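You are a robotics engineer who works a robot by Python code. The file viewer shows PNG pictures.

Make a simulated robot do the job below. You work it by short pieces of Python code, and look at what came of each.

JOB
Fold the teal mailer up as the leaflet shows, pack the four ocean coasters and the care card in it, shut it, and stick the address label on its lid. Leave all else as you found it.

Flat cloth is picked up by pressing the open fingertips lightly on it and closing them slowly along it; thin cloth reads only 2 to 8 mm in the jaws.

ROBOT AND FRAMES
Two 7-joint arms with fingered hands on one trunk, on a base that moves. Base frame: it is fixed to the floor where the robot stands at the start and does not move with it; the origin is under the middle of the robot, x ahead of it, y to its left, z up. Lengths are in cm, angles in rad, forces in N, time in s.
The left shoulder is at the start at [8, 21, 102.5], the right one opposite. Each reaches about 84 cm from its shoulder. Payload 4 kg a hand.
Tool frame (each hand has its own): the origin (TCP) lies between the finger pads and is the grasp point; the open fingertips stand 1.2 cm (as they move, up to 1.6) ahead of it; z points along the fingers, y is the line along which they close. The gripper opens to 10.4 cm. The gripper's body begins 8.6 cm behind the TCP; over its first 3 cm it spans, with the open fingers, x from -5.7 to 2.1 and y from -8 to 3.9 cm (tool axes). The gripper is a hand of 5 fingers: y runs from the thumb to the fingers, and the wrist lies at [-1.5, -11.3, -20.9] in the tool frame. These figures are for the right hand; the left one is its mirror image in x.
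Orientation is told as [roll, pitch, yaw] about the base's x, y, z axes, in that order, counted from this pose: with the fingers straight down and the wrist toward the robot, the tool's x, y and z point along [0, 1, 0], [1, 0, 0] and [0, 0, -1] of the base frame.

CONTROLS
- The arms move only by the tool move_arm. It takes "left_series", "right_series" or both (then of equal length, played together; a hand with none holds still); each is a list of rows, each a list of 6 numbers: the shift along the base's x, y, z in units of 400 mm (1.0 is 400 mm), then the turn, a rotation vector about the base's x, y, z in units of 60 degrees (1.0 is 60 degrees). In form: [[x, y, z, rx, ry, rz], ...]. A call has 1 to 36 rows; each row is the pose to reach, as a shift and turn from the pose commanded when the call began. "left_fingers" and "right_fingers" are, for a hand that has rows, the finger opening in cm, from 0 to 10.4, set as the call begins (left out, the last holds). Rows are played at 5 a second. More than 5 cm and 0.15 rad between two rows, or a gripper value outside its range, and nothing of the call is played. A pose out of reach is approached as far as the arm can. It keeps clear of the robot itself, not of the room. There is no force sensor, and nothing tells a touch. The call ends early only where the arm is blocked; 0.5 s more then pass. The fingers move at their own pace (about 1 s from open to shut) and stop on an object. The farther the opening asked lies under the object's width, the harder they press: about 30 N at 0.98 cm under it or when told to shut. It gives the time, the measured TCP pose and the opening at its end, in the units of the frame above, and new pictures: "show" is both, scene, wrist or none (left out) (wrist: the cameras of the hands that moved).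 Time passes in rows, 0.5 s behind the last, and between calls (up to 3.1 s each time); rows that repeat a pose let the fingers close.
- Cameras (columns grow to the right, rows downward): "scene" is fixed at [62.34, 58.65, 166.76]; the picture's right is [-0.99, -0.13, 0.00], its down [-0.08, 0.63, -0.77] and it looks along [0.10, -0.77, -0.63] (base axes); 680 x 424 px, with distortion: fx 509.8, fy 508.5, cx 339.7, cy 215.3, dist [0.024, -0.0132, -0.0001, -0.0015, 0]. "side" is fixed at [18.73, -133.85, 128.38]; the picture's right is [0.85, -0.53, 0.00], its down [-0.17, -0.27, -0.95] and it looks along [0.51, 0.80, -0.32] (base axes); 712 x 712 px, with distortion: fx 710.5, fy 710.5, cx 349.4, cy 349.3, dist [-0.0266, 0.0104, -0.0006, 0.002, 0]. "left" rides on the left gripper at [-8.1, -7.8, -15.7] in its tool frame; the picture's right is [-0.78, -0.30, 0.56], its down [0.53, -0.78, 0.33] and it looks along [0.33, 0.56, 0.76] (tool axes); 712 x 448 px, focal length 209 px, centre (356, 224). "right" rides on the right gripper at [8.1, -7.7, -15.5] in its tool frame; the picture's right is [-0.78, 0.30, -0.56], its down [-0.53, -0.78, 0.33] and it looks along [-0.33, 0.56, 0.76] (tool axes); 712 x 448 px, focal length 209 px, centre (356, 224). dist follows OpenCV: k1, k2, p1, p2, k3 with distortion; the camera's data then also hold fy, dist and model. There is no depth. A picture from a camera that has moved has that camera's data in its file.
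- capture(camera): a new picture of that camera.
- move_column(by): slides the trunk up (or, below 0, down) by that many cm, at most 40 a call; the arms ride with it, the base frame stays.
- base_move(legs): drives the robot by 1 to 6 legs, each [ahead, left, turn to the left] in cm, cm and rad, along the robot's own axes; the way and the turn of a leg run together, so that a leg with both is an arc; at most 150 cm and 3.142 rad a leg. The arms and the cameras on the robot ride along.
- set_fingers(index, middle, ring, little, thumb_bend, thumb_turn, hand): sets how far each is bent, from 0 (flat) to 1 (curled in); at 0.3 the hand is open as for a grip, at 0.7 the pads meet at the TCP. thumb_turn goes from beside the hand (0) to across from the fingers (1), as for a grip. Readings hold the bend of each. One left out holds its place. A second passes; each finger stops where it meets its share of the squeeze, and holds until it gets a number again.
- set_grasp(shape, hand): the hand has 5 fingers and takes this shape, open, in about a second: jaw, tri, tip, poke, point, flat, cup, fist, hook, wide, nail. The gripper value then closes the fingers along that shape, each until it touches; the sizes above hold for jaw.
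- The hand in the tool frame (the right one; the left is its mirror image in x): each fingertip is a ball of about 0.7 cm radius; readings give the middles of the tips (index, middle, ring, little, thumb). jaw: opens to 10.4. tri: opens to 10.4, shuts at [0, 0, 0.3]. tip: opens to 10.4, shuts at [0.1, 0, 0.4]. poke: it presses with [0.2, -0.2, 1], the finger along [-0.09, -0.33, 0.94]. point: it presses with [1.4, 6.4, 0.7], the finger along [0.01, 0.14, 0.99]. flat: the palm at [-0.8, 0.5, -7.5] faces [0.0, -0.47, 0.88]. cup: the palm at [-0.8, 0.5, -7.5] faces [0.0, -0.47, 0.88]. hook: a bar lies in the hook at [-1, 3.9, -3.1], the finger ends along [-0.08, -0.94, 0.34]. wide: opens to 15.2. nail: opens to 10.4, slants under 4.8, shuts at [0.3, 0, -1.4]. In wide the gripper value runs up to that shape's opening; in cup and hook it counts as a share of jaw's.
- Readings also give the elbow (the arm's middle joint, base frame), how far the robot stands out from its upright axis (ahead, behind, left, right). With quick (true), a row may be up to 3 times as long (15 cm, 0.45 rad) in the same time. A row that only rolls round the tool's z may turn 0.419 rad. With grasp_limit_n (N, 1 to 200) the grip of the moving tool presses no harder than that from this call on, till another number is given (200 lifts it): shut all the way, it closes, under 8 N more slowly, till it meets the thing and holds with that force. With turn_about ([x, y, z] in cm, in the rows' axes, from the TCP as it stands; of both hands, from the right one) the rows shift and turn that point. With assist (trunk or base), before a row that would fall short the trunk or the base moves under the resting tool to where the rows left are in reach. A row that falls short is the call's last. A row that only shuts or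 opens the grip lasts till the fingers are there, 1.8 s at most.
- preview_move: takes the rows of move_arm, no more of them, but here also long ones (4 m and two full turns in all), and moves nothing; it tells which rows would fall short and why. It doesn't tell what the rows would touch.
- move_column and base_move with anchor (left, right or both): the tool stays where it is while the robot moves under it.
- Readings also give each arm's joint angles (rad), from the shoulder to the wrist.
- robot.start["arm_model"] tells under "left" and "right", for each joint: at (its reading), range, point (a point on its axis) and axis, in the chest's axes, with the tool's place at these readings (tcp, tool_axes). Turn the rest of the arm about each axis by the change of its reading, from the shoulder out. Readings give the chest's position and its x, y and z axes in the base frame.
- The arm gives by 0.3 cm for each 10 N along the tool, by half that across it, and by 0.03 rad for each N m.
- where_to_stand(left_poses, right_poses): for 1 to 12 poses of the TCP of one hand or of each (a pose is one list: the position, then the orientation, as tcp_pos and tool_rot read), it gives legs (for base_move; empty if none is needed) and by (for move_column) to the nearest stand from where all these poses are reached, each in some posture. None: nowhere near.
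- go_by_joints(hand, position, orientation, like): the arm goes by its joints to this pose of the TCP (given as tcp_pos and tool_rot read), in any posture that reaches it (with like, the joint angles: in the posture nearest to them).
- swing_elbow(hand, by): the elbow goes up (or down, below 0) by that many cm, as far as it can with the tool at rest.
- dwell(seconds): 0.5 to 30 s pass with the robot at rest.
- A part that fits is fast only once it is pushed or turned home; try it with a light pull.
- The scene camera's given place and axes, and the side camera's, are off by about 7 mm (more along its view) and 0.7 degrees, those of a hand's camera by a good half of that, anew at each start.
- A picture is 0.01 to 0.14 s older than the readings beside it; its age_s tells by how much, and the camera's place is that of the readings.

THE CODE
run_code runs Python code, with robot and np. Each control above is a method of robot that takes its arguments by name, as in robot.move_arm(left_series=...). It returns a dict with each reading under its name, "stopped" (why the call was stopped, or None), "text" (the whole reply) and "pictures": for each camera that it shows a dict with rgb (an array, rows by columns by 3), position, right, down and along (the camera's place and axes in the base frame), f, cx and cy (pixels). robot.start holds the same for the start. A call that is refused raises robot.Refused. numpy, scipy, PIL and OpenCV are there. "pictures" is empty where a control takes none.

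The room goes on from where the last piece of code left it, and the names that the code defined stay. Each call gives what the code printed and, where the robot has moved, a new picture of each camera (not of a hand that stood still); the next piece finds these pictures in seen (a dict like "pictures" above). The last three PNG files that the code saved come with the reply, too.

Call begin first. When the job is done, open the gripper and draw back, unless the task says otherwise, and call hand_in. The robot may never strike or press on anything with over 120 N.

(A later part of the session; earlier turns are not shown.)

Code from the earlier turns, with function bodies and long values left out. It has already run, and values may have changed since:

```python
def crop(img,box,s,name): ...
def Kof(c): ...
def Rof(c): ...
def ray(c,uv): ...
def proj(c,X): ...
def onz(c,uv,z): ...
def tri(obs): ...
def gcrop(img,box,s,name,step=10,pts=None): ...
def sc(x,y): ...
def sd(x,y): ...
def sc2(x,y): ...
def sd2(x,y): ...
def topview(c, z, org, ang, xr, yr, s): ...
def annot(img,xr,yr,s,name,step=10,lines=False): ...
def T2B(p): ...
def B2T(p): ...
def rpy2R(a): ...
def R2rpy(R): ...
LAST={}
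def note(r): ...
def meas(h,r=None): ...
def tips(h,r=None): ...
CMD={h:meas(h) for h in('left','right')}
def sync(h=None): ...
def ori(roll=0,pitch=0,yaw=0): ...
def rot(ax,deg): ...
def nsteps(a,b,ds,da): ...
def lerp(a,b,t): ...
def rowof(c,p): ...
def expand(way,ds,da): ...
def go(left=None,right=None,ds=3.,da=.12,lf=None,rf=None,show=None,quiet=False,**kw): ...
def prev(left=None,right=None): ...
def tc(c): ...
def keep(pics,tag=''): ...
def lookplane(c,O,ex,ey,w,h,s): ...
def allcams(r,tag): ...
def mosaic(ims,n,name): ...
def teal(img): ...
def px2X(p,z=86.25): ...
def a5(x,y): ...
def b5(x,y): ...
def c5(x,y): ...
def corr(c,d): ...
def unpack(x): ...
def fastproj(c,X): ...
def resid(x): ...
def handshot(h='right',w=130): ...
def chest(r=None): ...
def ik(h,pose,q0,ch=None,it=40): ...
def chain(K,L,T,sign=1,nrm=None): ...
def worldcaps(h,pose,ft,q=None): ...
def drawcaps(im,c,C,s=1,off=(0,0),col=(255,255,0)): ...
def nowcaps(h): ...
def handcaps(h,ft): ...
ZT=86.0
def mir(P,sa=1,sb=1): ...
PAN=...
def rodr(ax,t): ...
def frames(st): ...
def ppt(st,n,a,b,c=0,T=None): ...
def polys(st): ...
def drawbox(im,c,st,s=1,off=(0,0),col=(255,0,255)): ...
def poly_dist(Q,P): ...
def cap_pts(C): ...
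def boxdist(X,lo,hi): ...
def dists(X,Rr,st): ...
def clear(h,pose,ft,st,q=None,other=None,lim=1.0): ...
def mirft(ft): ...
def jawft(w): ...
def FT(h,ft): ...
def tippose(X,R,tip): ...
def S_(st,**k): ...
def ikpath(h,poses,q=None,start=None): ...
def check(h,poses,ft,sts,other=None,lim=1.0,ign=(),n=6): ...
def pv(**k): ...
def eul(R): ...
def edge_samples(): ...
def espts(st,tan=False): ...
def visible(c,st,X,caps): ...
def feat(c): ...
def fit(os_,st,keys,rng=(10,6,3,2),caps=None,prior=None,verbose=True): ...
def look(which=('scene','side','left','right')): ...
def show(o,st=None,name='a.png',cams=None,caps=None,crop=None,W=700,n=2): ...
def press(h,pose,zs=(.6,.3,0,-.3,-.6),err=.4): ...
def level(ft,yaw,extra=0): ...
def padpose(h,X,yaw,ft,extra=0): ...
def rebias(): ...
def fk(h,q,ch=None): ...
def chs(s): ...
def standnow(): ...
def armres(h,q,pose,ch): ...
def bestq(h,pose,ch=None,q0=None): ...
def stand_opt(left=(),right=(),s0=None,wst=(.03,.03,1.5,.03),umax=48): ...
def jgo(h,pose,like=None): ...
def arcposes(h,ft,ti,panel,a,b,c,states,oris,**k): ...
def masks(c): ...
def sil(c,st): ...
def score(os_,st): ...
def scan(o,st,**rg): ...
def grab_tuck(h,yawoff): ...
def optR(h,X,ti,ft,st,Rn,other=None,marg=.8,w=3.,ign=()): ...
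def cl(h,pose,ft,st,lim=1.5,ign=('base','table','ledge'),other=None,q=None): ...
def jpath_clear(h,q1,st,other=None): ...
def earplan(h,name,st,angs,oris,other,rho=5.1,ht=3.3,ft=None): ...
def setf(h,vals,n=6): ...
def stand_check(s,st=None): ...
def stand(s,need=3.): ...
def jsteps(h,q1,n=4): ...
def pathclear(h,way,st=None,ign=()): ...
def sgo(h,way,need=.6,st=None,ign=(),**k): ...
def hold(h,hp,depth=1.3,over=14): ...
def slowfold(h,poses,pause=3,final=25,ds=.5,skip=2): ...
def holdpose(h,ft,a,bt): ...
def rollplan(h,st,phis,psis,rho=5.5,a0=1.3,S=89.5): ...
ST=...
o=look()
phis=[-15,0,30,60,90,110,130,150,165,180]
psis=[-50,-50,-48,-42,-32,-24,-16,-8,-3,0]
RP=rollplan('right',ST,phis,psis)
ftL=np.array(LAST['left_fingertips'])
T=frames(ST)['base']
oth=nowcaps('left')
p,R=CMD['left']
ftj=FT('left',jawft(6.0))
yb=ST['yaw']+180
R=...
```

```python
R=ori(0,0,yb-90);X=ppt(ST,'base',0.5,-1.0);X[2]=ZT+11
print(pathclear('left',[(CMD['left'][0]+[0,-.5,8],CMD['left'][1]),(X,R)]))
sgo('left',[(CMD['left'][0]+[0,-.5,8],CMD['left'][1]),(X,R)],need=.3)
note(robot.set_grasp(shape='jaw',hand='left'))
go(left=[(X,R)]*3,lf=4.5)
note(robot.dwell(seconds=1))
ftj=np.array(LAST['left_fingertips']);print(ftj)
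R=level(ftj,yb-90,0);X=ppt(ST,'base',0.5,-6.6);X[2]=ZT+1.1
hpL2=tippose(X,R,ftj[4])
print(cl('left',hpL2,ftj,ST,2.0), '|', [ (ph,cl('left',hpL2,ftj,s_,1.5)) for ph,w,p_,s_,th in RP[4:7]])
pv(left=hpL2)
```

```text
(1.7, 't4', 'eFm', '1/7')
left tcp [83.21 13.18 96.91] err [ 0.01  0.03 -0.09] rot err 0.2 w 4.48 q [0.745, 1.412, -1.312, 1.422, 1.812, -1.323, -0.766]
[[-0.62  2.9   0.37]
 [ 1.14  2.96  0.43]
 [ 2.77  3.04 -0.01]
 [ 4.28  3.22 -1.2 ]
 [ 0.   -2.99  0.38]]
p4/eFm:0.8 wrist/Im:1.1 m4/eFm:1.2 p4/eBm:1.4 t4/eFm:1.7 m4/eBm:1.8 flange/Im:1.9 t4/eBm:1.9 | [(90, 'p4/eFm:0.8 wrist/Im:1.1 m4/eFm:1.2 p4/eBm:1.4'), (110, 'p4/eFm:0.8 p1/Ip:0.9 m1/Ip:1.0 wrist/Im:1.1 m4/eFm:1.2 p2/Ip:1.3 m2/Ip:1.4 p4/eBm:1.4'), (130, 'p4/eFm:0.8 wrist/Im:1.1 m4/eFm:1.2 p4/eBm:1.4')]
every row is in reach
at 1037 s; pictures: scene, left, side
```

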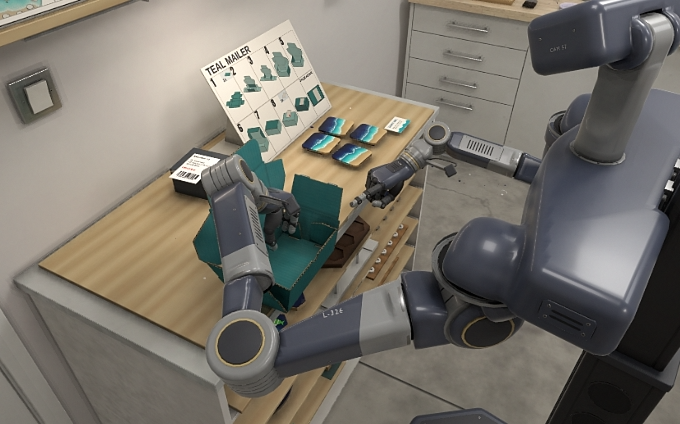

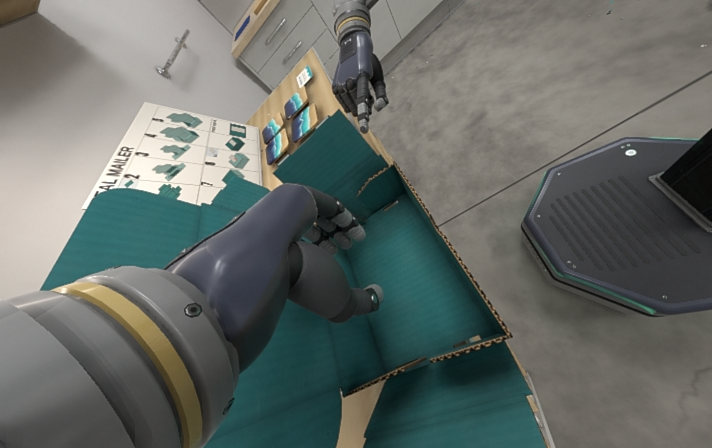

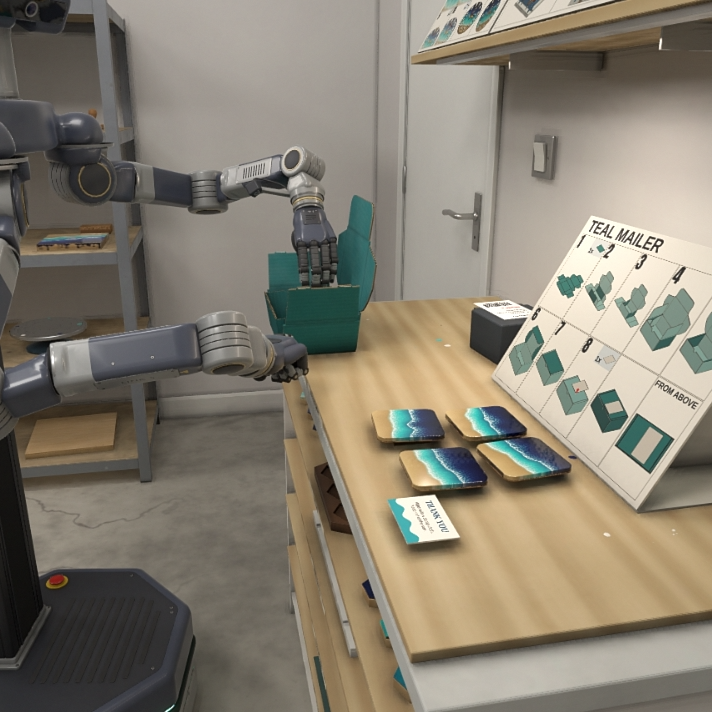

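```python
hp=hpL2
sgo('left',[(hp[0]+[0,-1.5,6],hp[1]),(hp[0]+[0,0,1.5],hp[1])],need=.3)
go(left=(hp[0]+[0,0,-.8],hp[1]),ds=.4,quiet=True)
print('hold err',meas('left')[0]-CMD['left'][0],tips('left')[:,2],LAST['left_gripper_width'])
# approach poses
def rollpose(h,st,S,ph,ps,w,rho=5.5,a0=1.3,c=-.92):
    sd_='p' if h=='right' else 'm';sb=1 if h=='right' else -1
    s_=S_(st,**{'S'+sd_:S,'P'+sd_:ph/2,'I'+sd_:ph/2});R=ori(0,ps,st['yaw']+180+90*sb)
    X=ppt(s_,'I'+sd_,a0,sb*(18.15+rho),c);ft=FT(h,jawft(w))
    return tippose(X,R,ft[0]*[0,1,1]),s_
for S,ps in ((60,-50),(68,-50),(78,-50),(89.5,-50)):
    p,s_=rollpose('right',ST,S,0,ps,10.4)
    if S==60:s_=ST
    print(S,p[0].round(1),cl('right',p,FT('right',jawft(10.4)),s_,1.5,ign=()))
print(CMD['right'][0],eul(CMD['right'][1]))
print(LAST['right_joint angles'])
ps_=[rollpose('right',ST,S,0,-50,10.4)[0] for S in (55,68,89.5)]+[r[2] for r in RP[2:]]
check('right',ps_,FT('right',jawft(10.4)),ST,lim=-5)
```

```text
hold err [ 0.09 -0.23  1.03] [87.39 87.33 87.78 88.97 87.42] 4.58
60 [82.6 -9.7 93. ] 
68 [82.6 -8.1 93.9] m1/Ip:0.0 t1/Ip:0.1 t0/Ip:0.1 t2/Ip:0.2 m2/Ip:0.6 t3/Ip:0.8 m0/Ip:1.0
78 [82.6 -5.9 94.7] t1/Ip:0.1 t0/Ip:0.1 m1/Ip:0.2 t2/Ip:0.3 m2/Ip:0.9 t3/Ip:1.0 m0/Ip:1.1
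89.5 [82.5 -3.3 95.2] t1/Ip:0.1 t0/Ip:0.1 t2/Ip:0.3 m1/Ip:0.5 m2/Ip:1.2 m0/Ip:1.3 t3/Ip:1.3
[ 74.56 -15.23  86.46] [  0. -25.  60.]
[1.241, 0.869, -1.417, 1.536, 1.831, -1.134, -1.203]
0 [ 82.62 -10.64  92.28] ik 0.0 0.0 j6 0.23 
1 [82.59 -8.09 93.91] ik 0.0 0.0 j6 0.32 
2 [82.55 -3.27 95.22] ik 0.0 0.0 j6 0.45 
3 [82.52 -0.36 95.09] ik 0.0 0.0 j5 0.50 
4 [82.5   1.77 93.83] ik 0.0 0.0 j5 0.56 
5 [82.48  4.14 92.94] ik 0.0 0.0 j5 0.66 
6 [82.48  4.22 91.54] ik 0.0 0.0 j5 0.74 
7 [82.48  3.97 90.27] ik 0.0 0.0 j6 0.79 
8 [82.49  3.42 89.23] ik 0.0 0.0 j6 0.80 
9 [82.49  2.85 88.62] ik 0.0 0.0 j6 0.79 
10 [82.5   2.18 88.19] ik 0.0 0.0 j6 0.79
at 1041 s; pictures: scene, left, side
```

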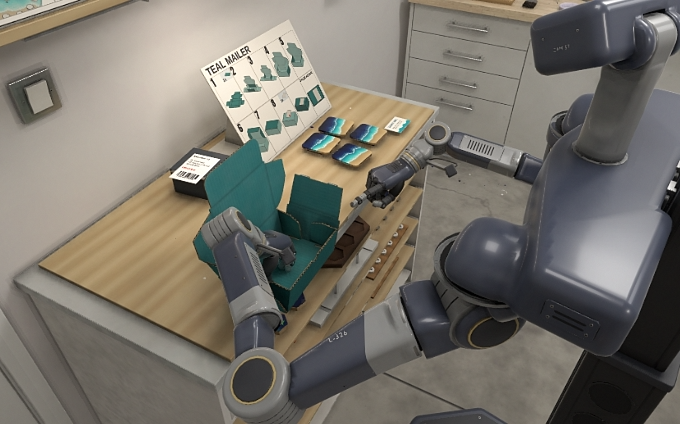

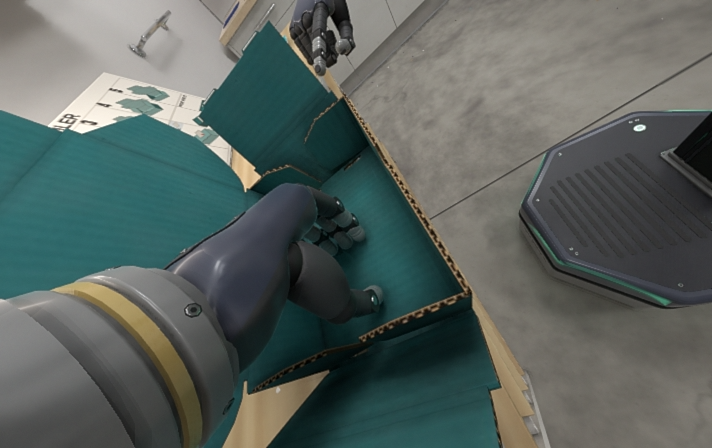

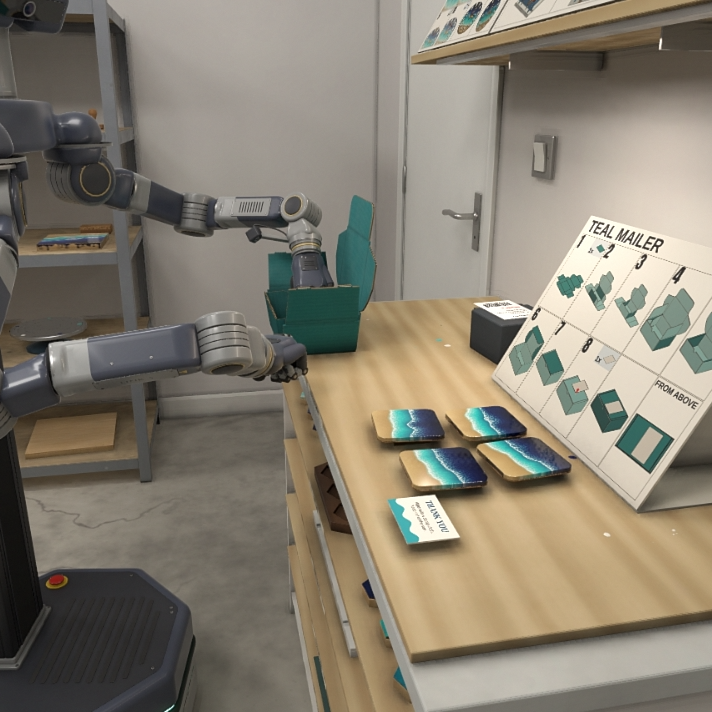

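```python
p0,_=rollpose('right',ST,58,0,-50,10.4)
sgo('right',[(CMD['right'][0]+[0,0,9],CMD['right'][1])])
note(robot.set_grasp(shape='jaw',hand='right'))
sgo('right',[(p0[0]+[0,-3,2],p0[1]),p0],rf=10.4)
print(LAST['right_fingertips'],LAST['right_joint angles'])
o=look();ST2=fit(o,ST,['u','v','yaw','Sp','F','B'],6,{}) if False else None
show(o,ST,'now.png')
```

```text
[[0.55, 5.38, 0.43], [-1.12, 5.88, 0.3], [-2.72, 6.02, 0.01], [-4.26, 5.68, -1.94], [-0.04, -5.89, 0.18]] [0.483, 1.094, -1.044, 0.536, 2.379, -1.754, -1.756]
at 1045 s; pictures: scene, right, side, now.png
```

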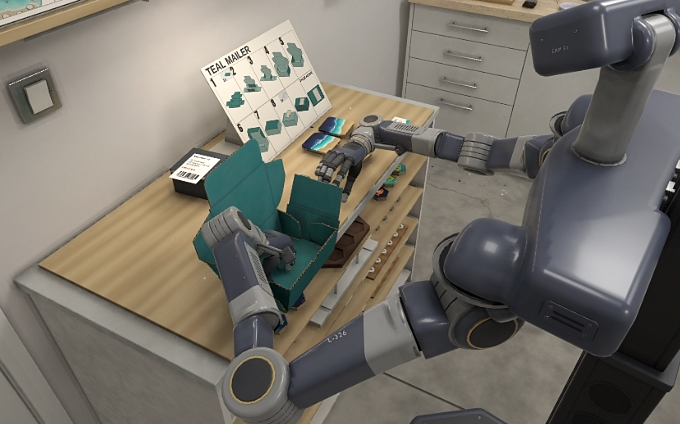

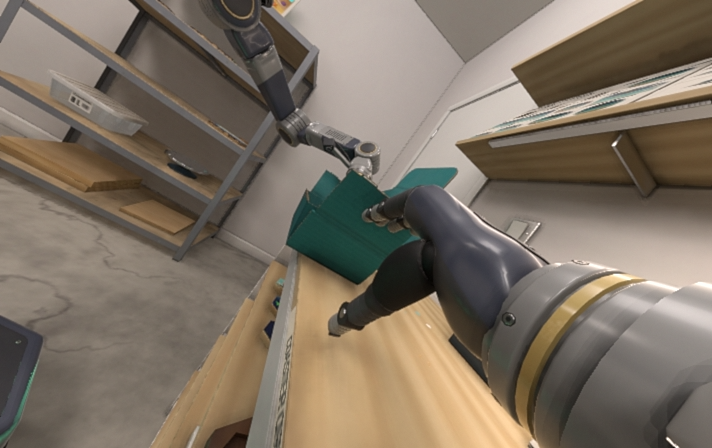

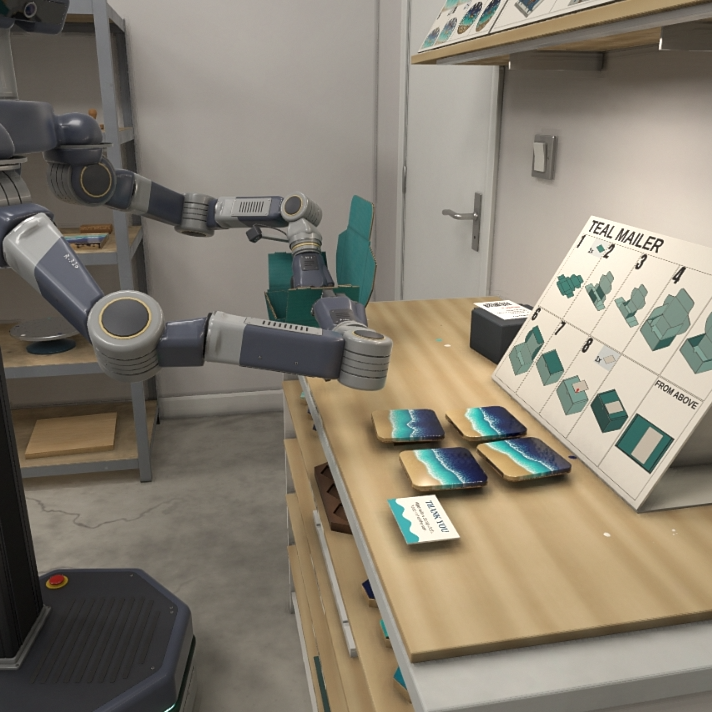

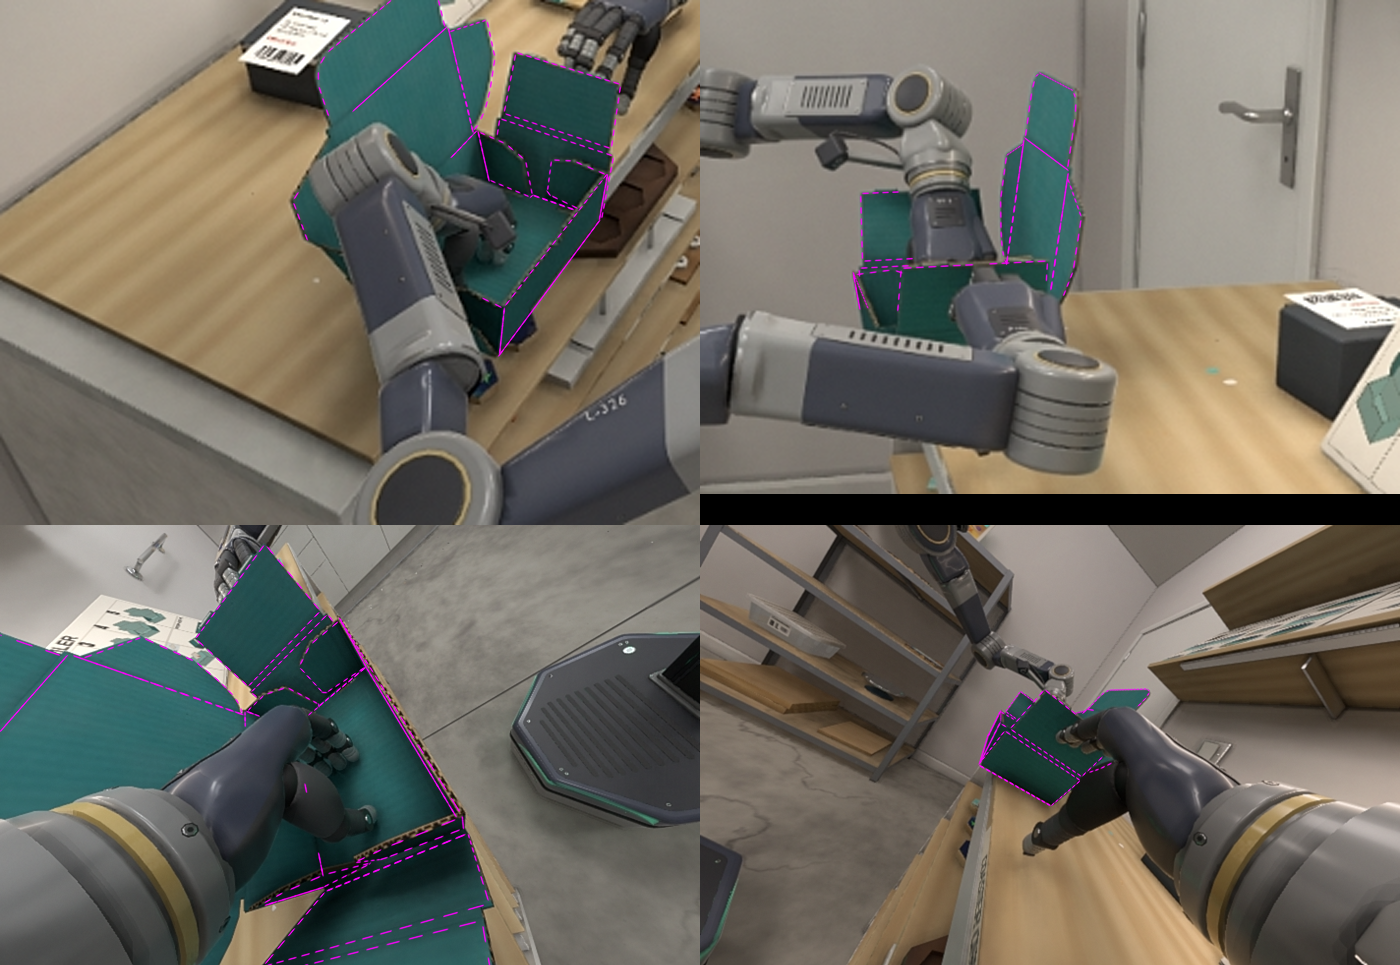

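```python
ps_=[rollpose('right',ST,S,0,-50,10.4)[0] for S in (68,78,89.5)]+[rollpose('right',ST,89.5,ph,ps,10.4)[0] for ph,ps in((15,-49),(30,-48),(45,-45),(60,-42))]
pv(right=ps_)
slowfold('right',ps_,pause=2,final=4,ds=.6,skip=1)
print(meas('right')[0]-CMD['right'][0],LAST['right_fingertips'],meas('left')[0]-CMD['left'][0])
o=look();s_=S_(ST,Sp=89.5,Pp=30,Ip=30)
s_=fit(o,s_,['u','v','yaw','Sp','Pp','Ip','F','B'],rng=(6,3,2))
show(o,s_,'now.png')
```

```text
every row is in reach
[-0.05  0.04  0.1 ] [[0.57, 5.71, 0.4], [-1.14, 5.86, 0.36], [-2.72, 6.02, 0.01], [-4.26, 5.68, -1.94], [-0.04, -5.89, 0.18]] [ 0.06 -0.22  1.01]
u=83.8(0.0) v=12.2(0.0) yaw=-179.5(0.1) Sp=96.0(0.7) Pp=2.9(8.8) Ip=48.5(8.3) F=82.5(0.2) B=82.6(0.1) | med 0.45 n 756
at 1068 s; pictures: scene, right, side, now.png
```

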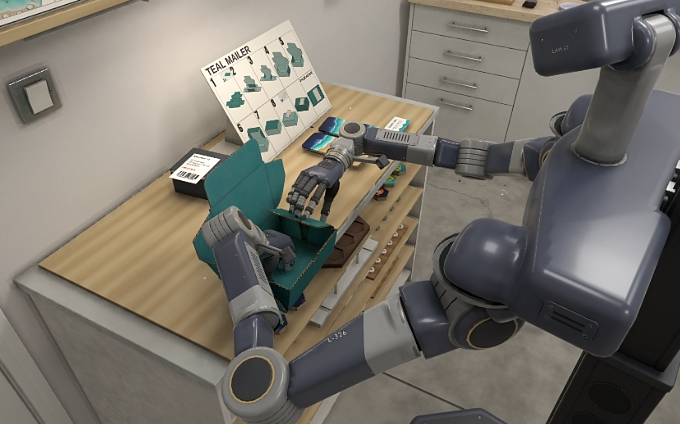

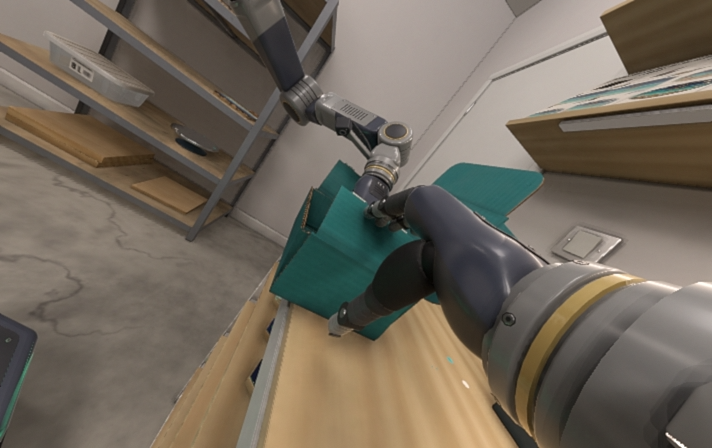

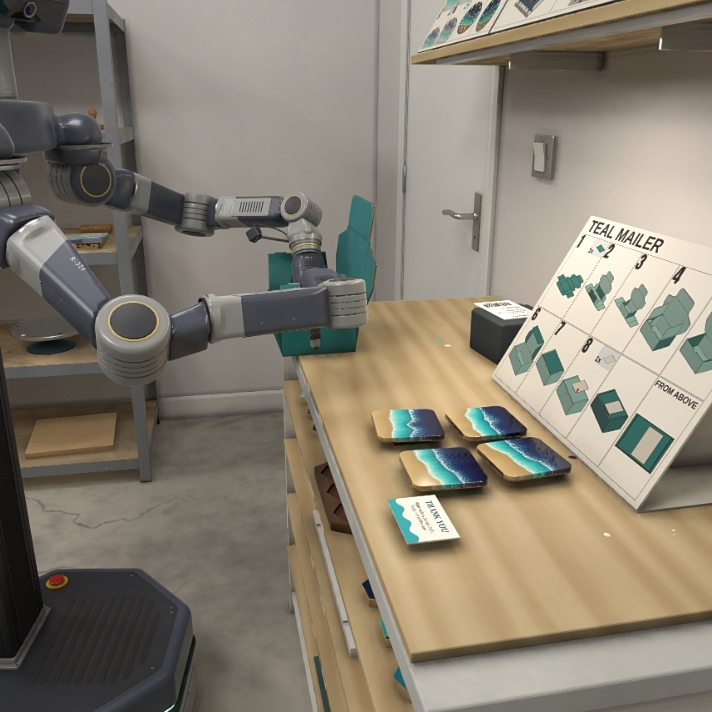

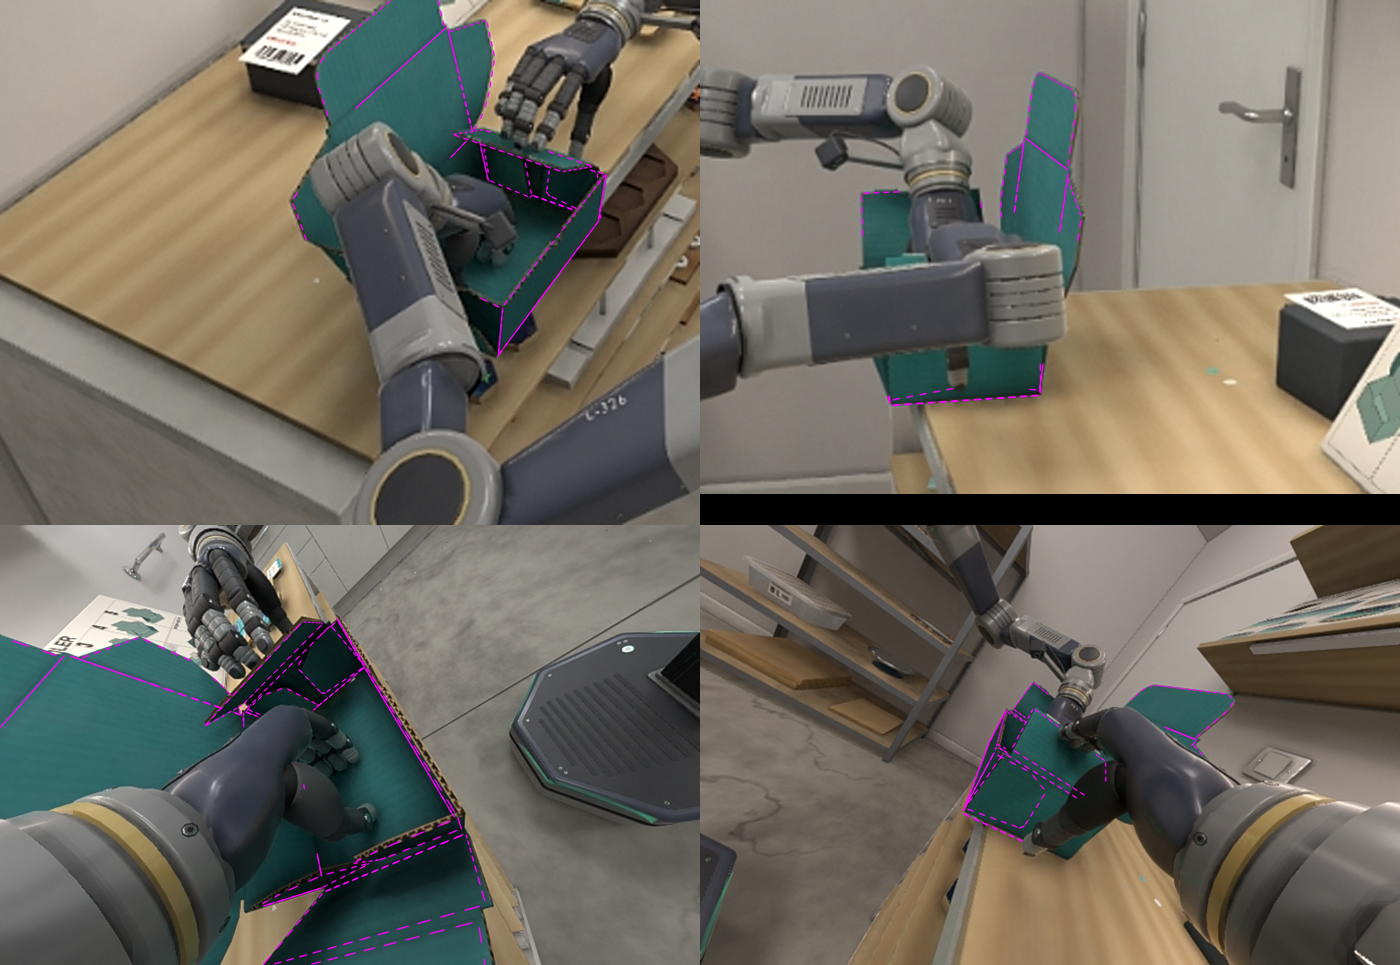

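```python
from PIL import Image
def zoom(o,st,X,half=10,name='zoom.png',cams=('scene','side','left','right'),size=690,gain=1.6,lines=False):
    ims=[]
    for n in cams:
        c=o[n];uv=fastproj(c,np.array([X]))[0];d=np.linalg.norm(np.array(X)-c['position']);r=max(20,half*c['f']/d)
        im=Image.fromarray(np.clip((np.asarray(c['rgb'])/255.)**(1/gain)*255,0,255).astype('uint8')).transform((size,size),Image.EXTENT,(uv[0]-r+.5,uv[1]-r+.5,uv[0]+r+.5,uv[1]+r+.5),Image.BICUBIC)
        if lines:
            from PIL import ImageDraw
            dr=ImageDraw.Draw(im)
            for k,P in polys(st).items():
                if lines is not True and k not in lines: continue
                Q=np.concatenate([np.linspace(P[i],P[(i+1)%len(P)],6) for i in range(len(P))]);q=(fastproj(c,Q)-uv+r)*size/(2*r)
                dr.line([tuple(x) for x in q],fill=(255,0,255),width=1)
        ims.append(im)
    W=2 if len(ims)>1 else 1;H=(len(ims)+1)//2;M=Image.new('RGB',(W*size,H*size))
    for i,im in enumerate(ims):M.paste(im,(i%2*size,i//2*size))
    M.save(name)
print(o['left'].keys())
zoom(o,s_,ppt(ST,'base',0,9,6),half=12)
```

```text
dict_keys(['position', 'right', 'down', 'along', 'f', 'cx', 'cy', 'age_s', 'rgb', 'name', 'caps', 'feat'])
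at 1068 s; pictures: zoom.png
```

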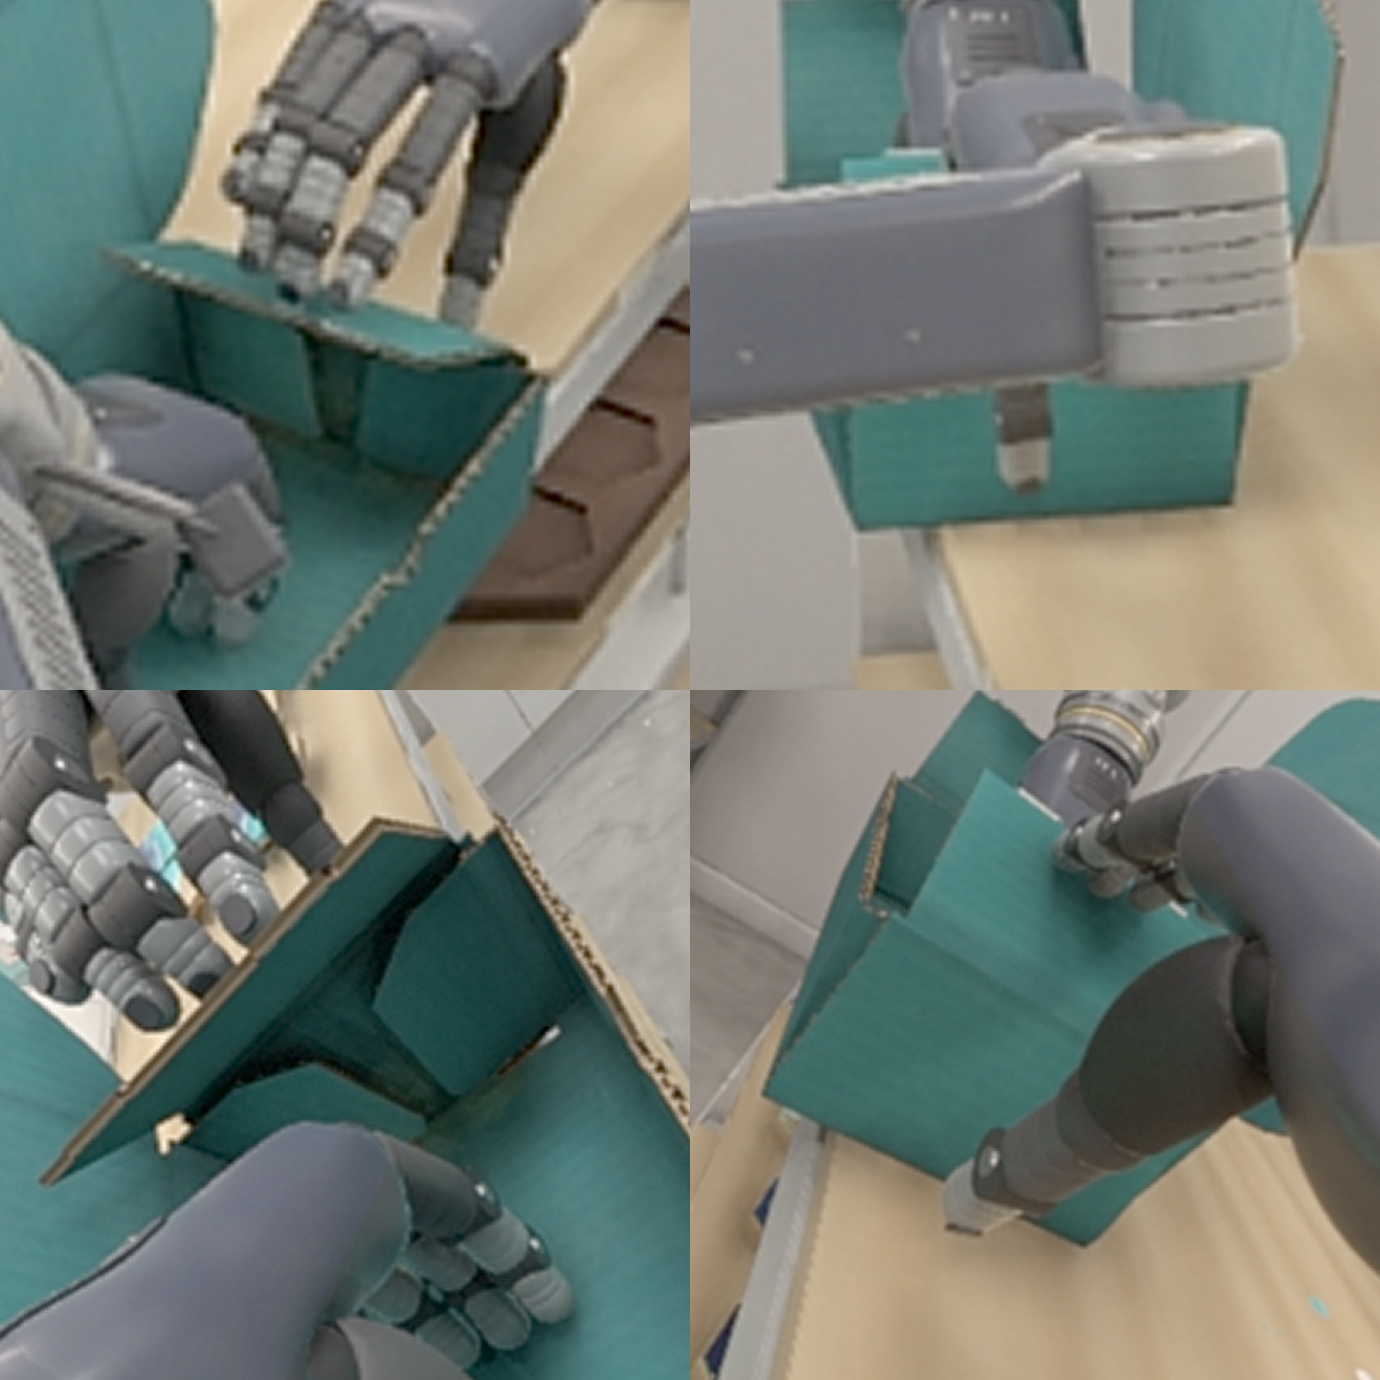

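```python
ST.update(u=s_['u'],v=s_['v'],yaw=s_['yaw'],F=s_['F'],B=s_['B'])
PH=[0,30,60,90,110,130,150,165,180];PS=[-50,-48,-42,-32,-24,-16,-8,-3,0];WW=[10.4,10.4,10.4,6.7,6.2,5.2,3.8,2.55,1.15]
def roll(h,phs,pause=2,st=None,S=89.5):
    st=st or ST
    for ph in phs:
        w=float(np.interp(ph,PH,WW));p,_=rollpose(h,st,S,ph,float(np.interp(ph,PH,PS)),w)
        k={('rf' if h=='right' else 'lf'):w}
        go(**{h:p},ds=.5,da=.05,quiet=True,**k);note(robot.dwell(seconds=pause))
        oh='left' if h=='right' else 'right'
        print(ph,'w %.2f is %.2f'%(w,LAST[h+'_gripper_width']),'err',meas(h)[0]-CMD[h][0],'other',meas(oh)[0]-CMD[oh][0])
roll('right',[70,80,90,100,110])
o=look();s_=S_(ST,Sp=92,Pp=55,Ip=55)
s_=fit(o,s_,['u','v','yaw','Sp','Pp','Ip','F','B'],rng=(6,3,2))
zoom(o,s_,ppt(ST,'base',0,9,5),half=12)
```

```text
70 w 9.17 is 9.12 err [-0.03  0.08 -0.  ] other [ 0.06 -0.21  1.01]
80 w 7.93 is 7.98 err [-0.01  0.13  0.04] other [ 0.06 -0.21  1.01]
90 w 6.70 is 6.93 err [-0.07  0.11  0.05] other [ 0.06 -0.21  1.01]
100 w 6.45 is 6.55 err [-0.11 -0.12 -0.05] other [ 0.06 -0.21  1.01]
110 w 6.20 is 6.04 err [0.02 0.1  0.05] other [ 0.06 -0.21  1.02]
u=83.8(0.0) v=12.2(0.0) yaw=-179.5(0.1) Sp=91.7(0.7) Pp=47.1(5.4) Ip=60.0(5.4) F=83.0(0.2) B=82.8(0.1) | med 0.41 n 755
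at 1082 s; pictures: scene, right, side, zoom.png
```

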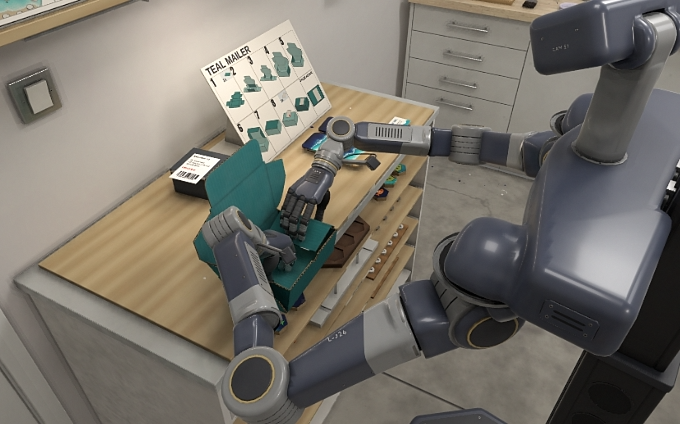

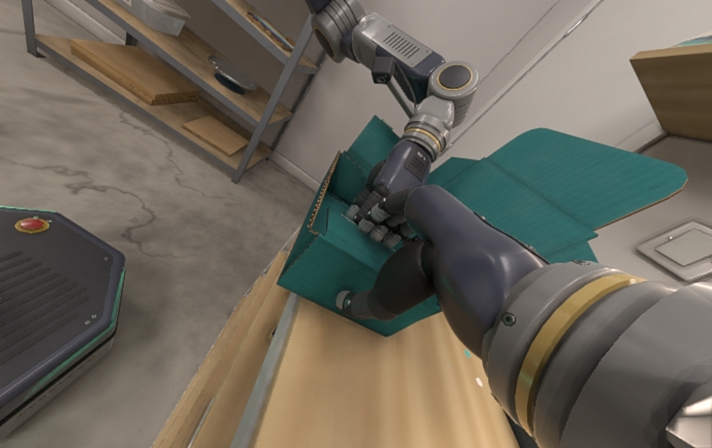

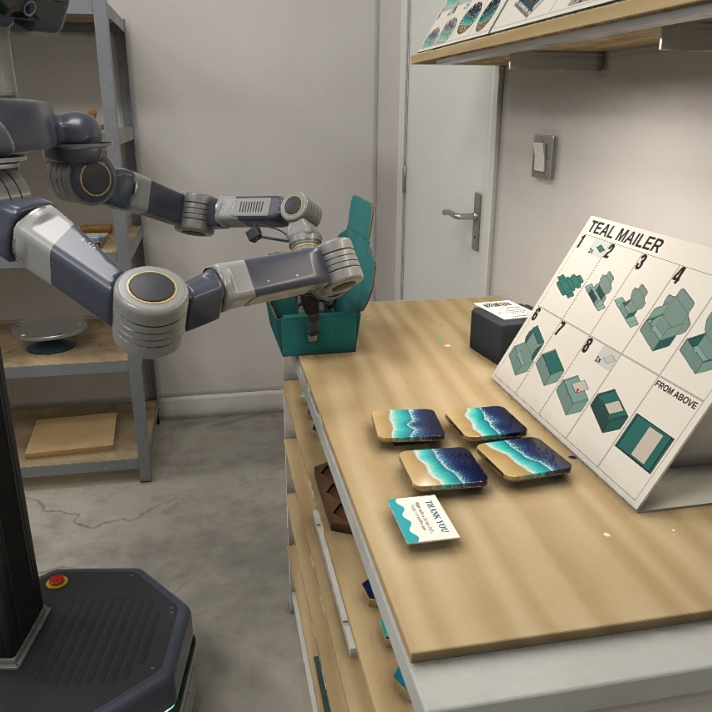

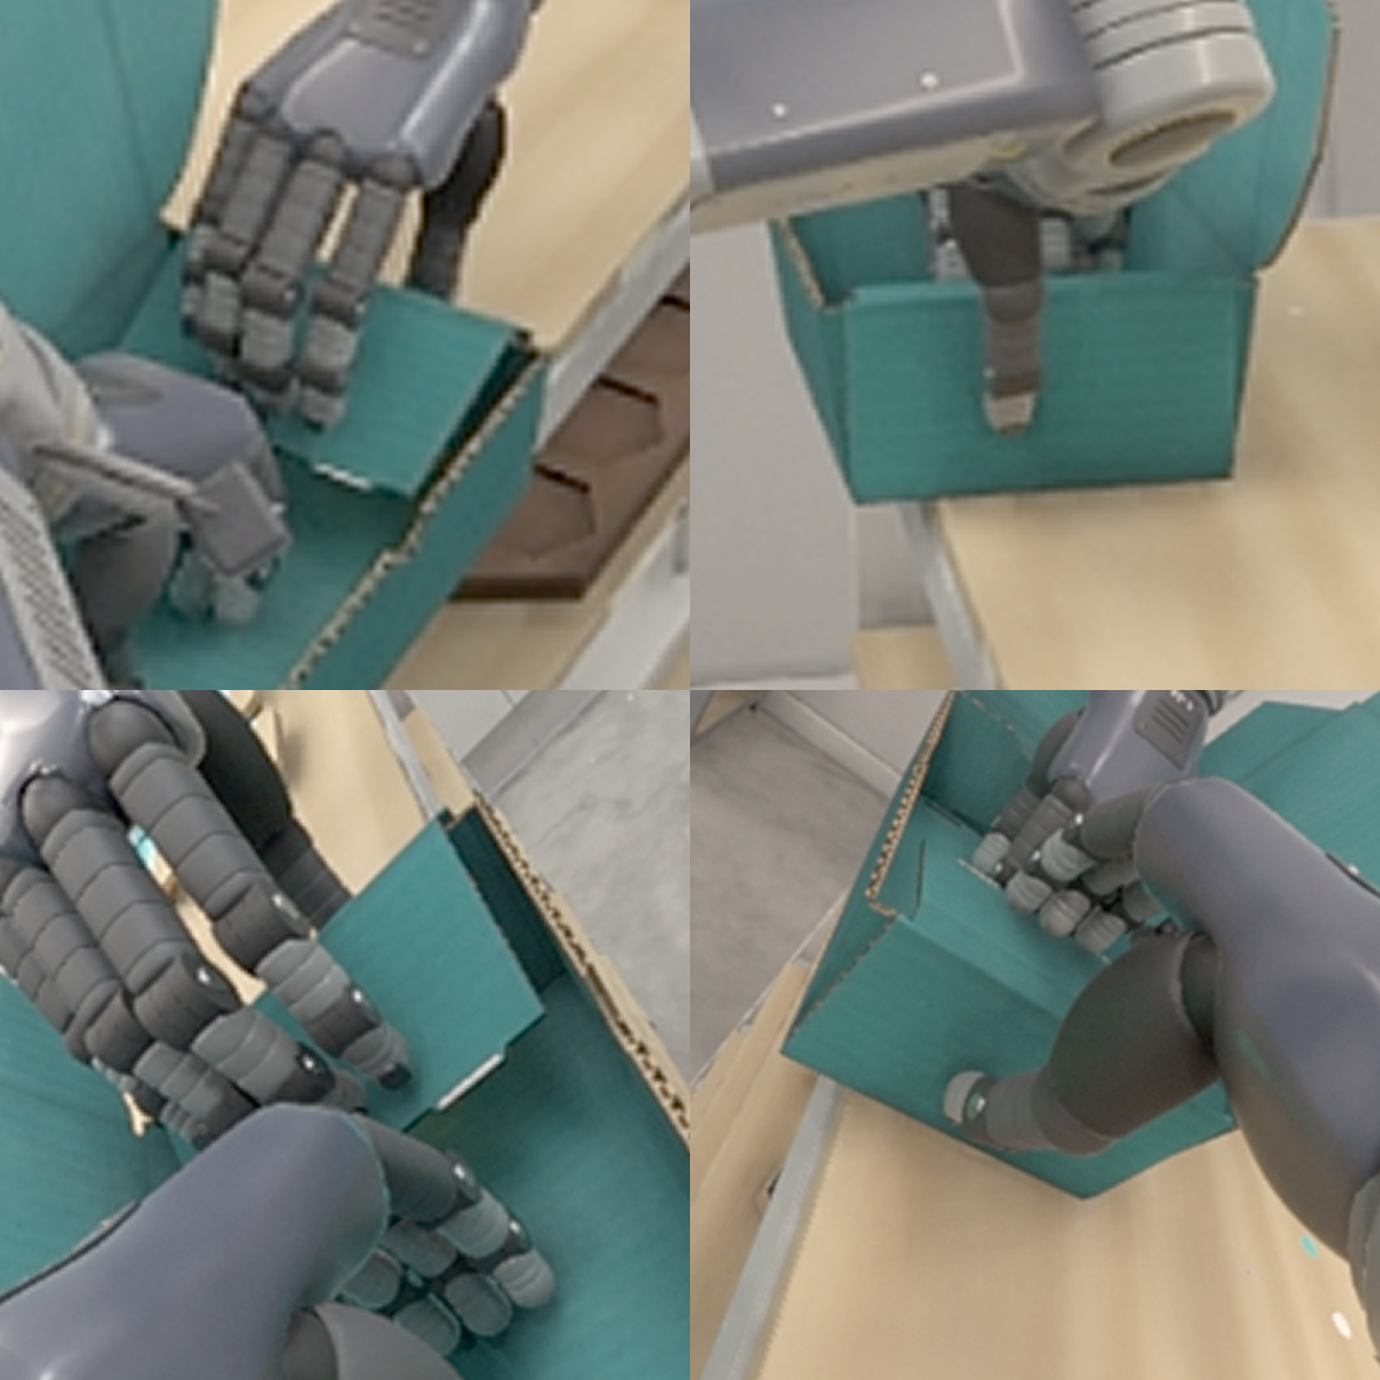

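```python
roll('right',[120,130,140,150,158,165],pause=3)
o=look();s_=S_(ST,Sp=90,Pp=82,Ip=82)
s_=fit(o,s_,['u','v','yaw','Sp','Pp','Ip','F','B'],rng=(6,3,2))
print(LAST['right_fingertips'])
zoom(o,s_,ppt(ST,'base',0,9,4),half=11)
```

```text
120 w 5.70 is 5.72 err [-0.09  0.15  0.02] other [ 0.07 -0.2   1.02]
130 w 5.20 is 5.13 err [-0.04  0.04  0.14] other [ 0.07 -0.2   1.02]
140 w 4.50 is 4.29 err [ 0.03  0.12 -0.04] other [ 0.06 -0.21  1.02]
150 w 3.80 is 3.75 err [-0.06  0.15  0.11] other [ 0.06 -0.04  0.93]
158 w 3.13 is 3.13 err [-0.18  0.01  0.1 ] other [ 0.07 -0.04  0.93]
165 w 2.55 is 2.37 err [-0.15  0.12  0.06] other [ 0.07 -0.03  0.93]
u=83.9(0.0) v=12.2(0.0) yaw=-179.3(0.1) Sp=89.6(0.4) Pp=55.1(5.0) Ip=106.0(4.3) F=83.5(0.2) B=84.4(0.1) | med 0.46 n 744
[[0.51, 1.93, 0.36], [-1.12, 1.9, 0.41], [-2.72, 1.74, -0.02], [-4.25, 1.59, -1.15], [0.01, -1.9, 0.24]]
at 1105 s; pictures: scene, right, side, zoom.png
```

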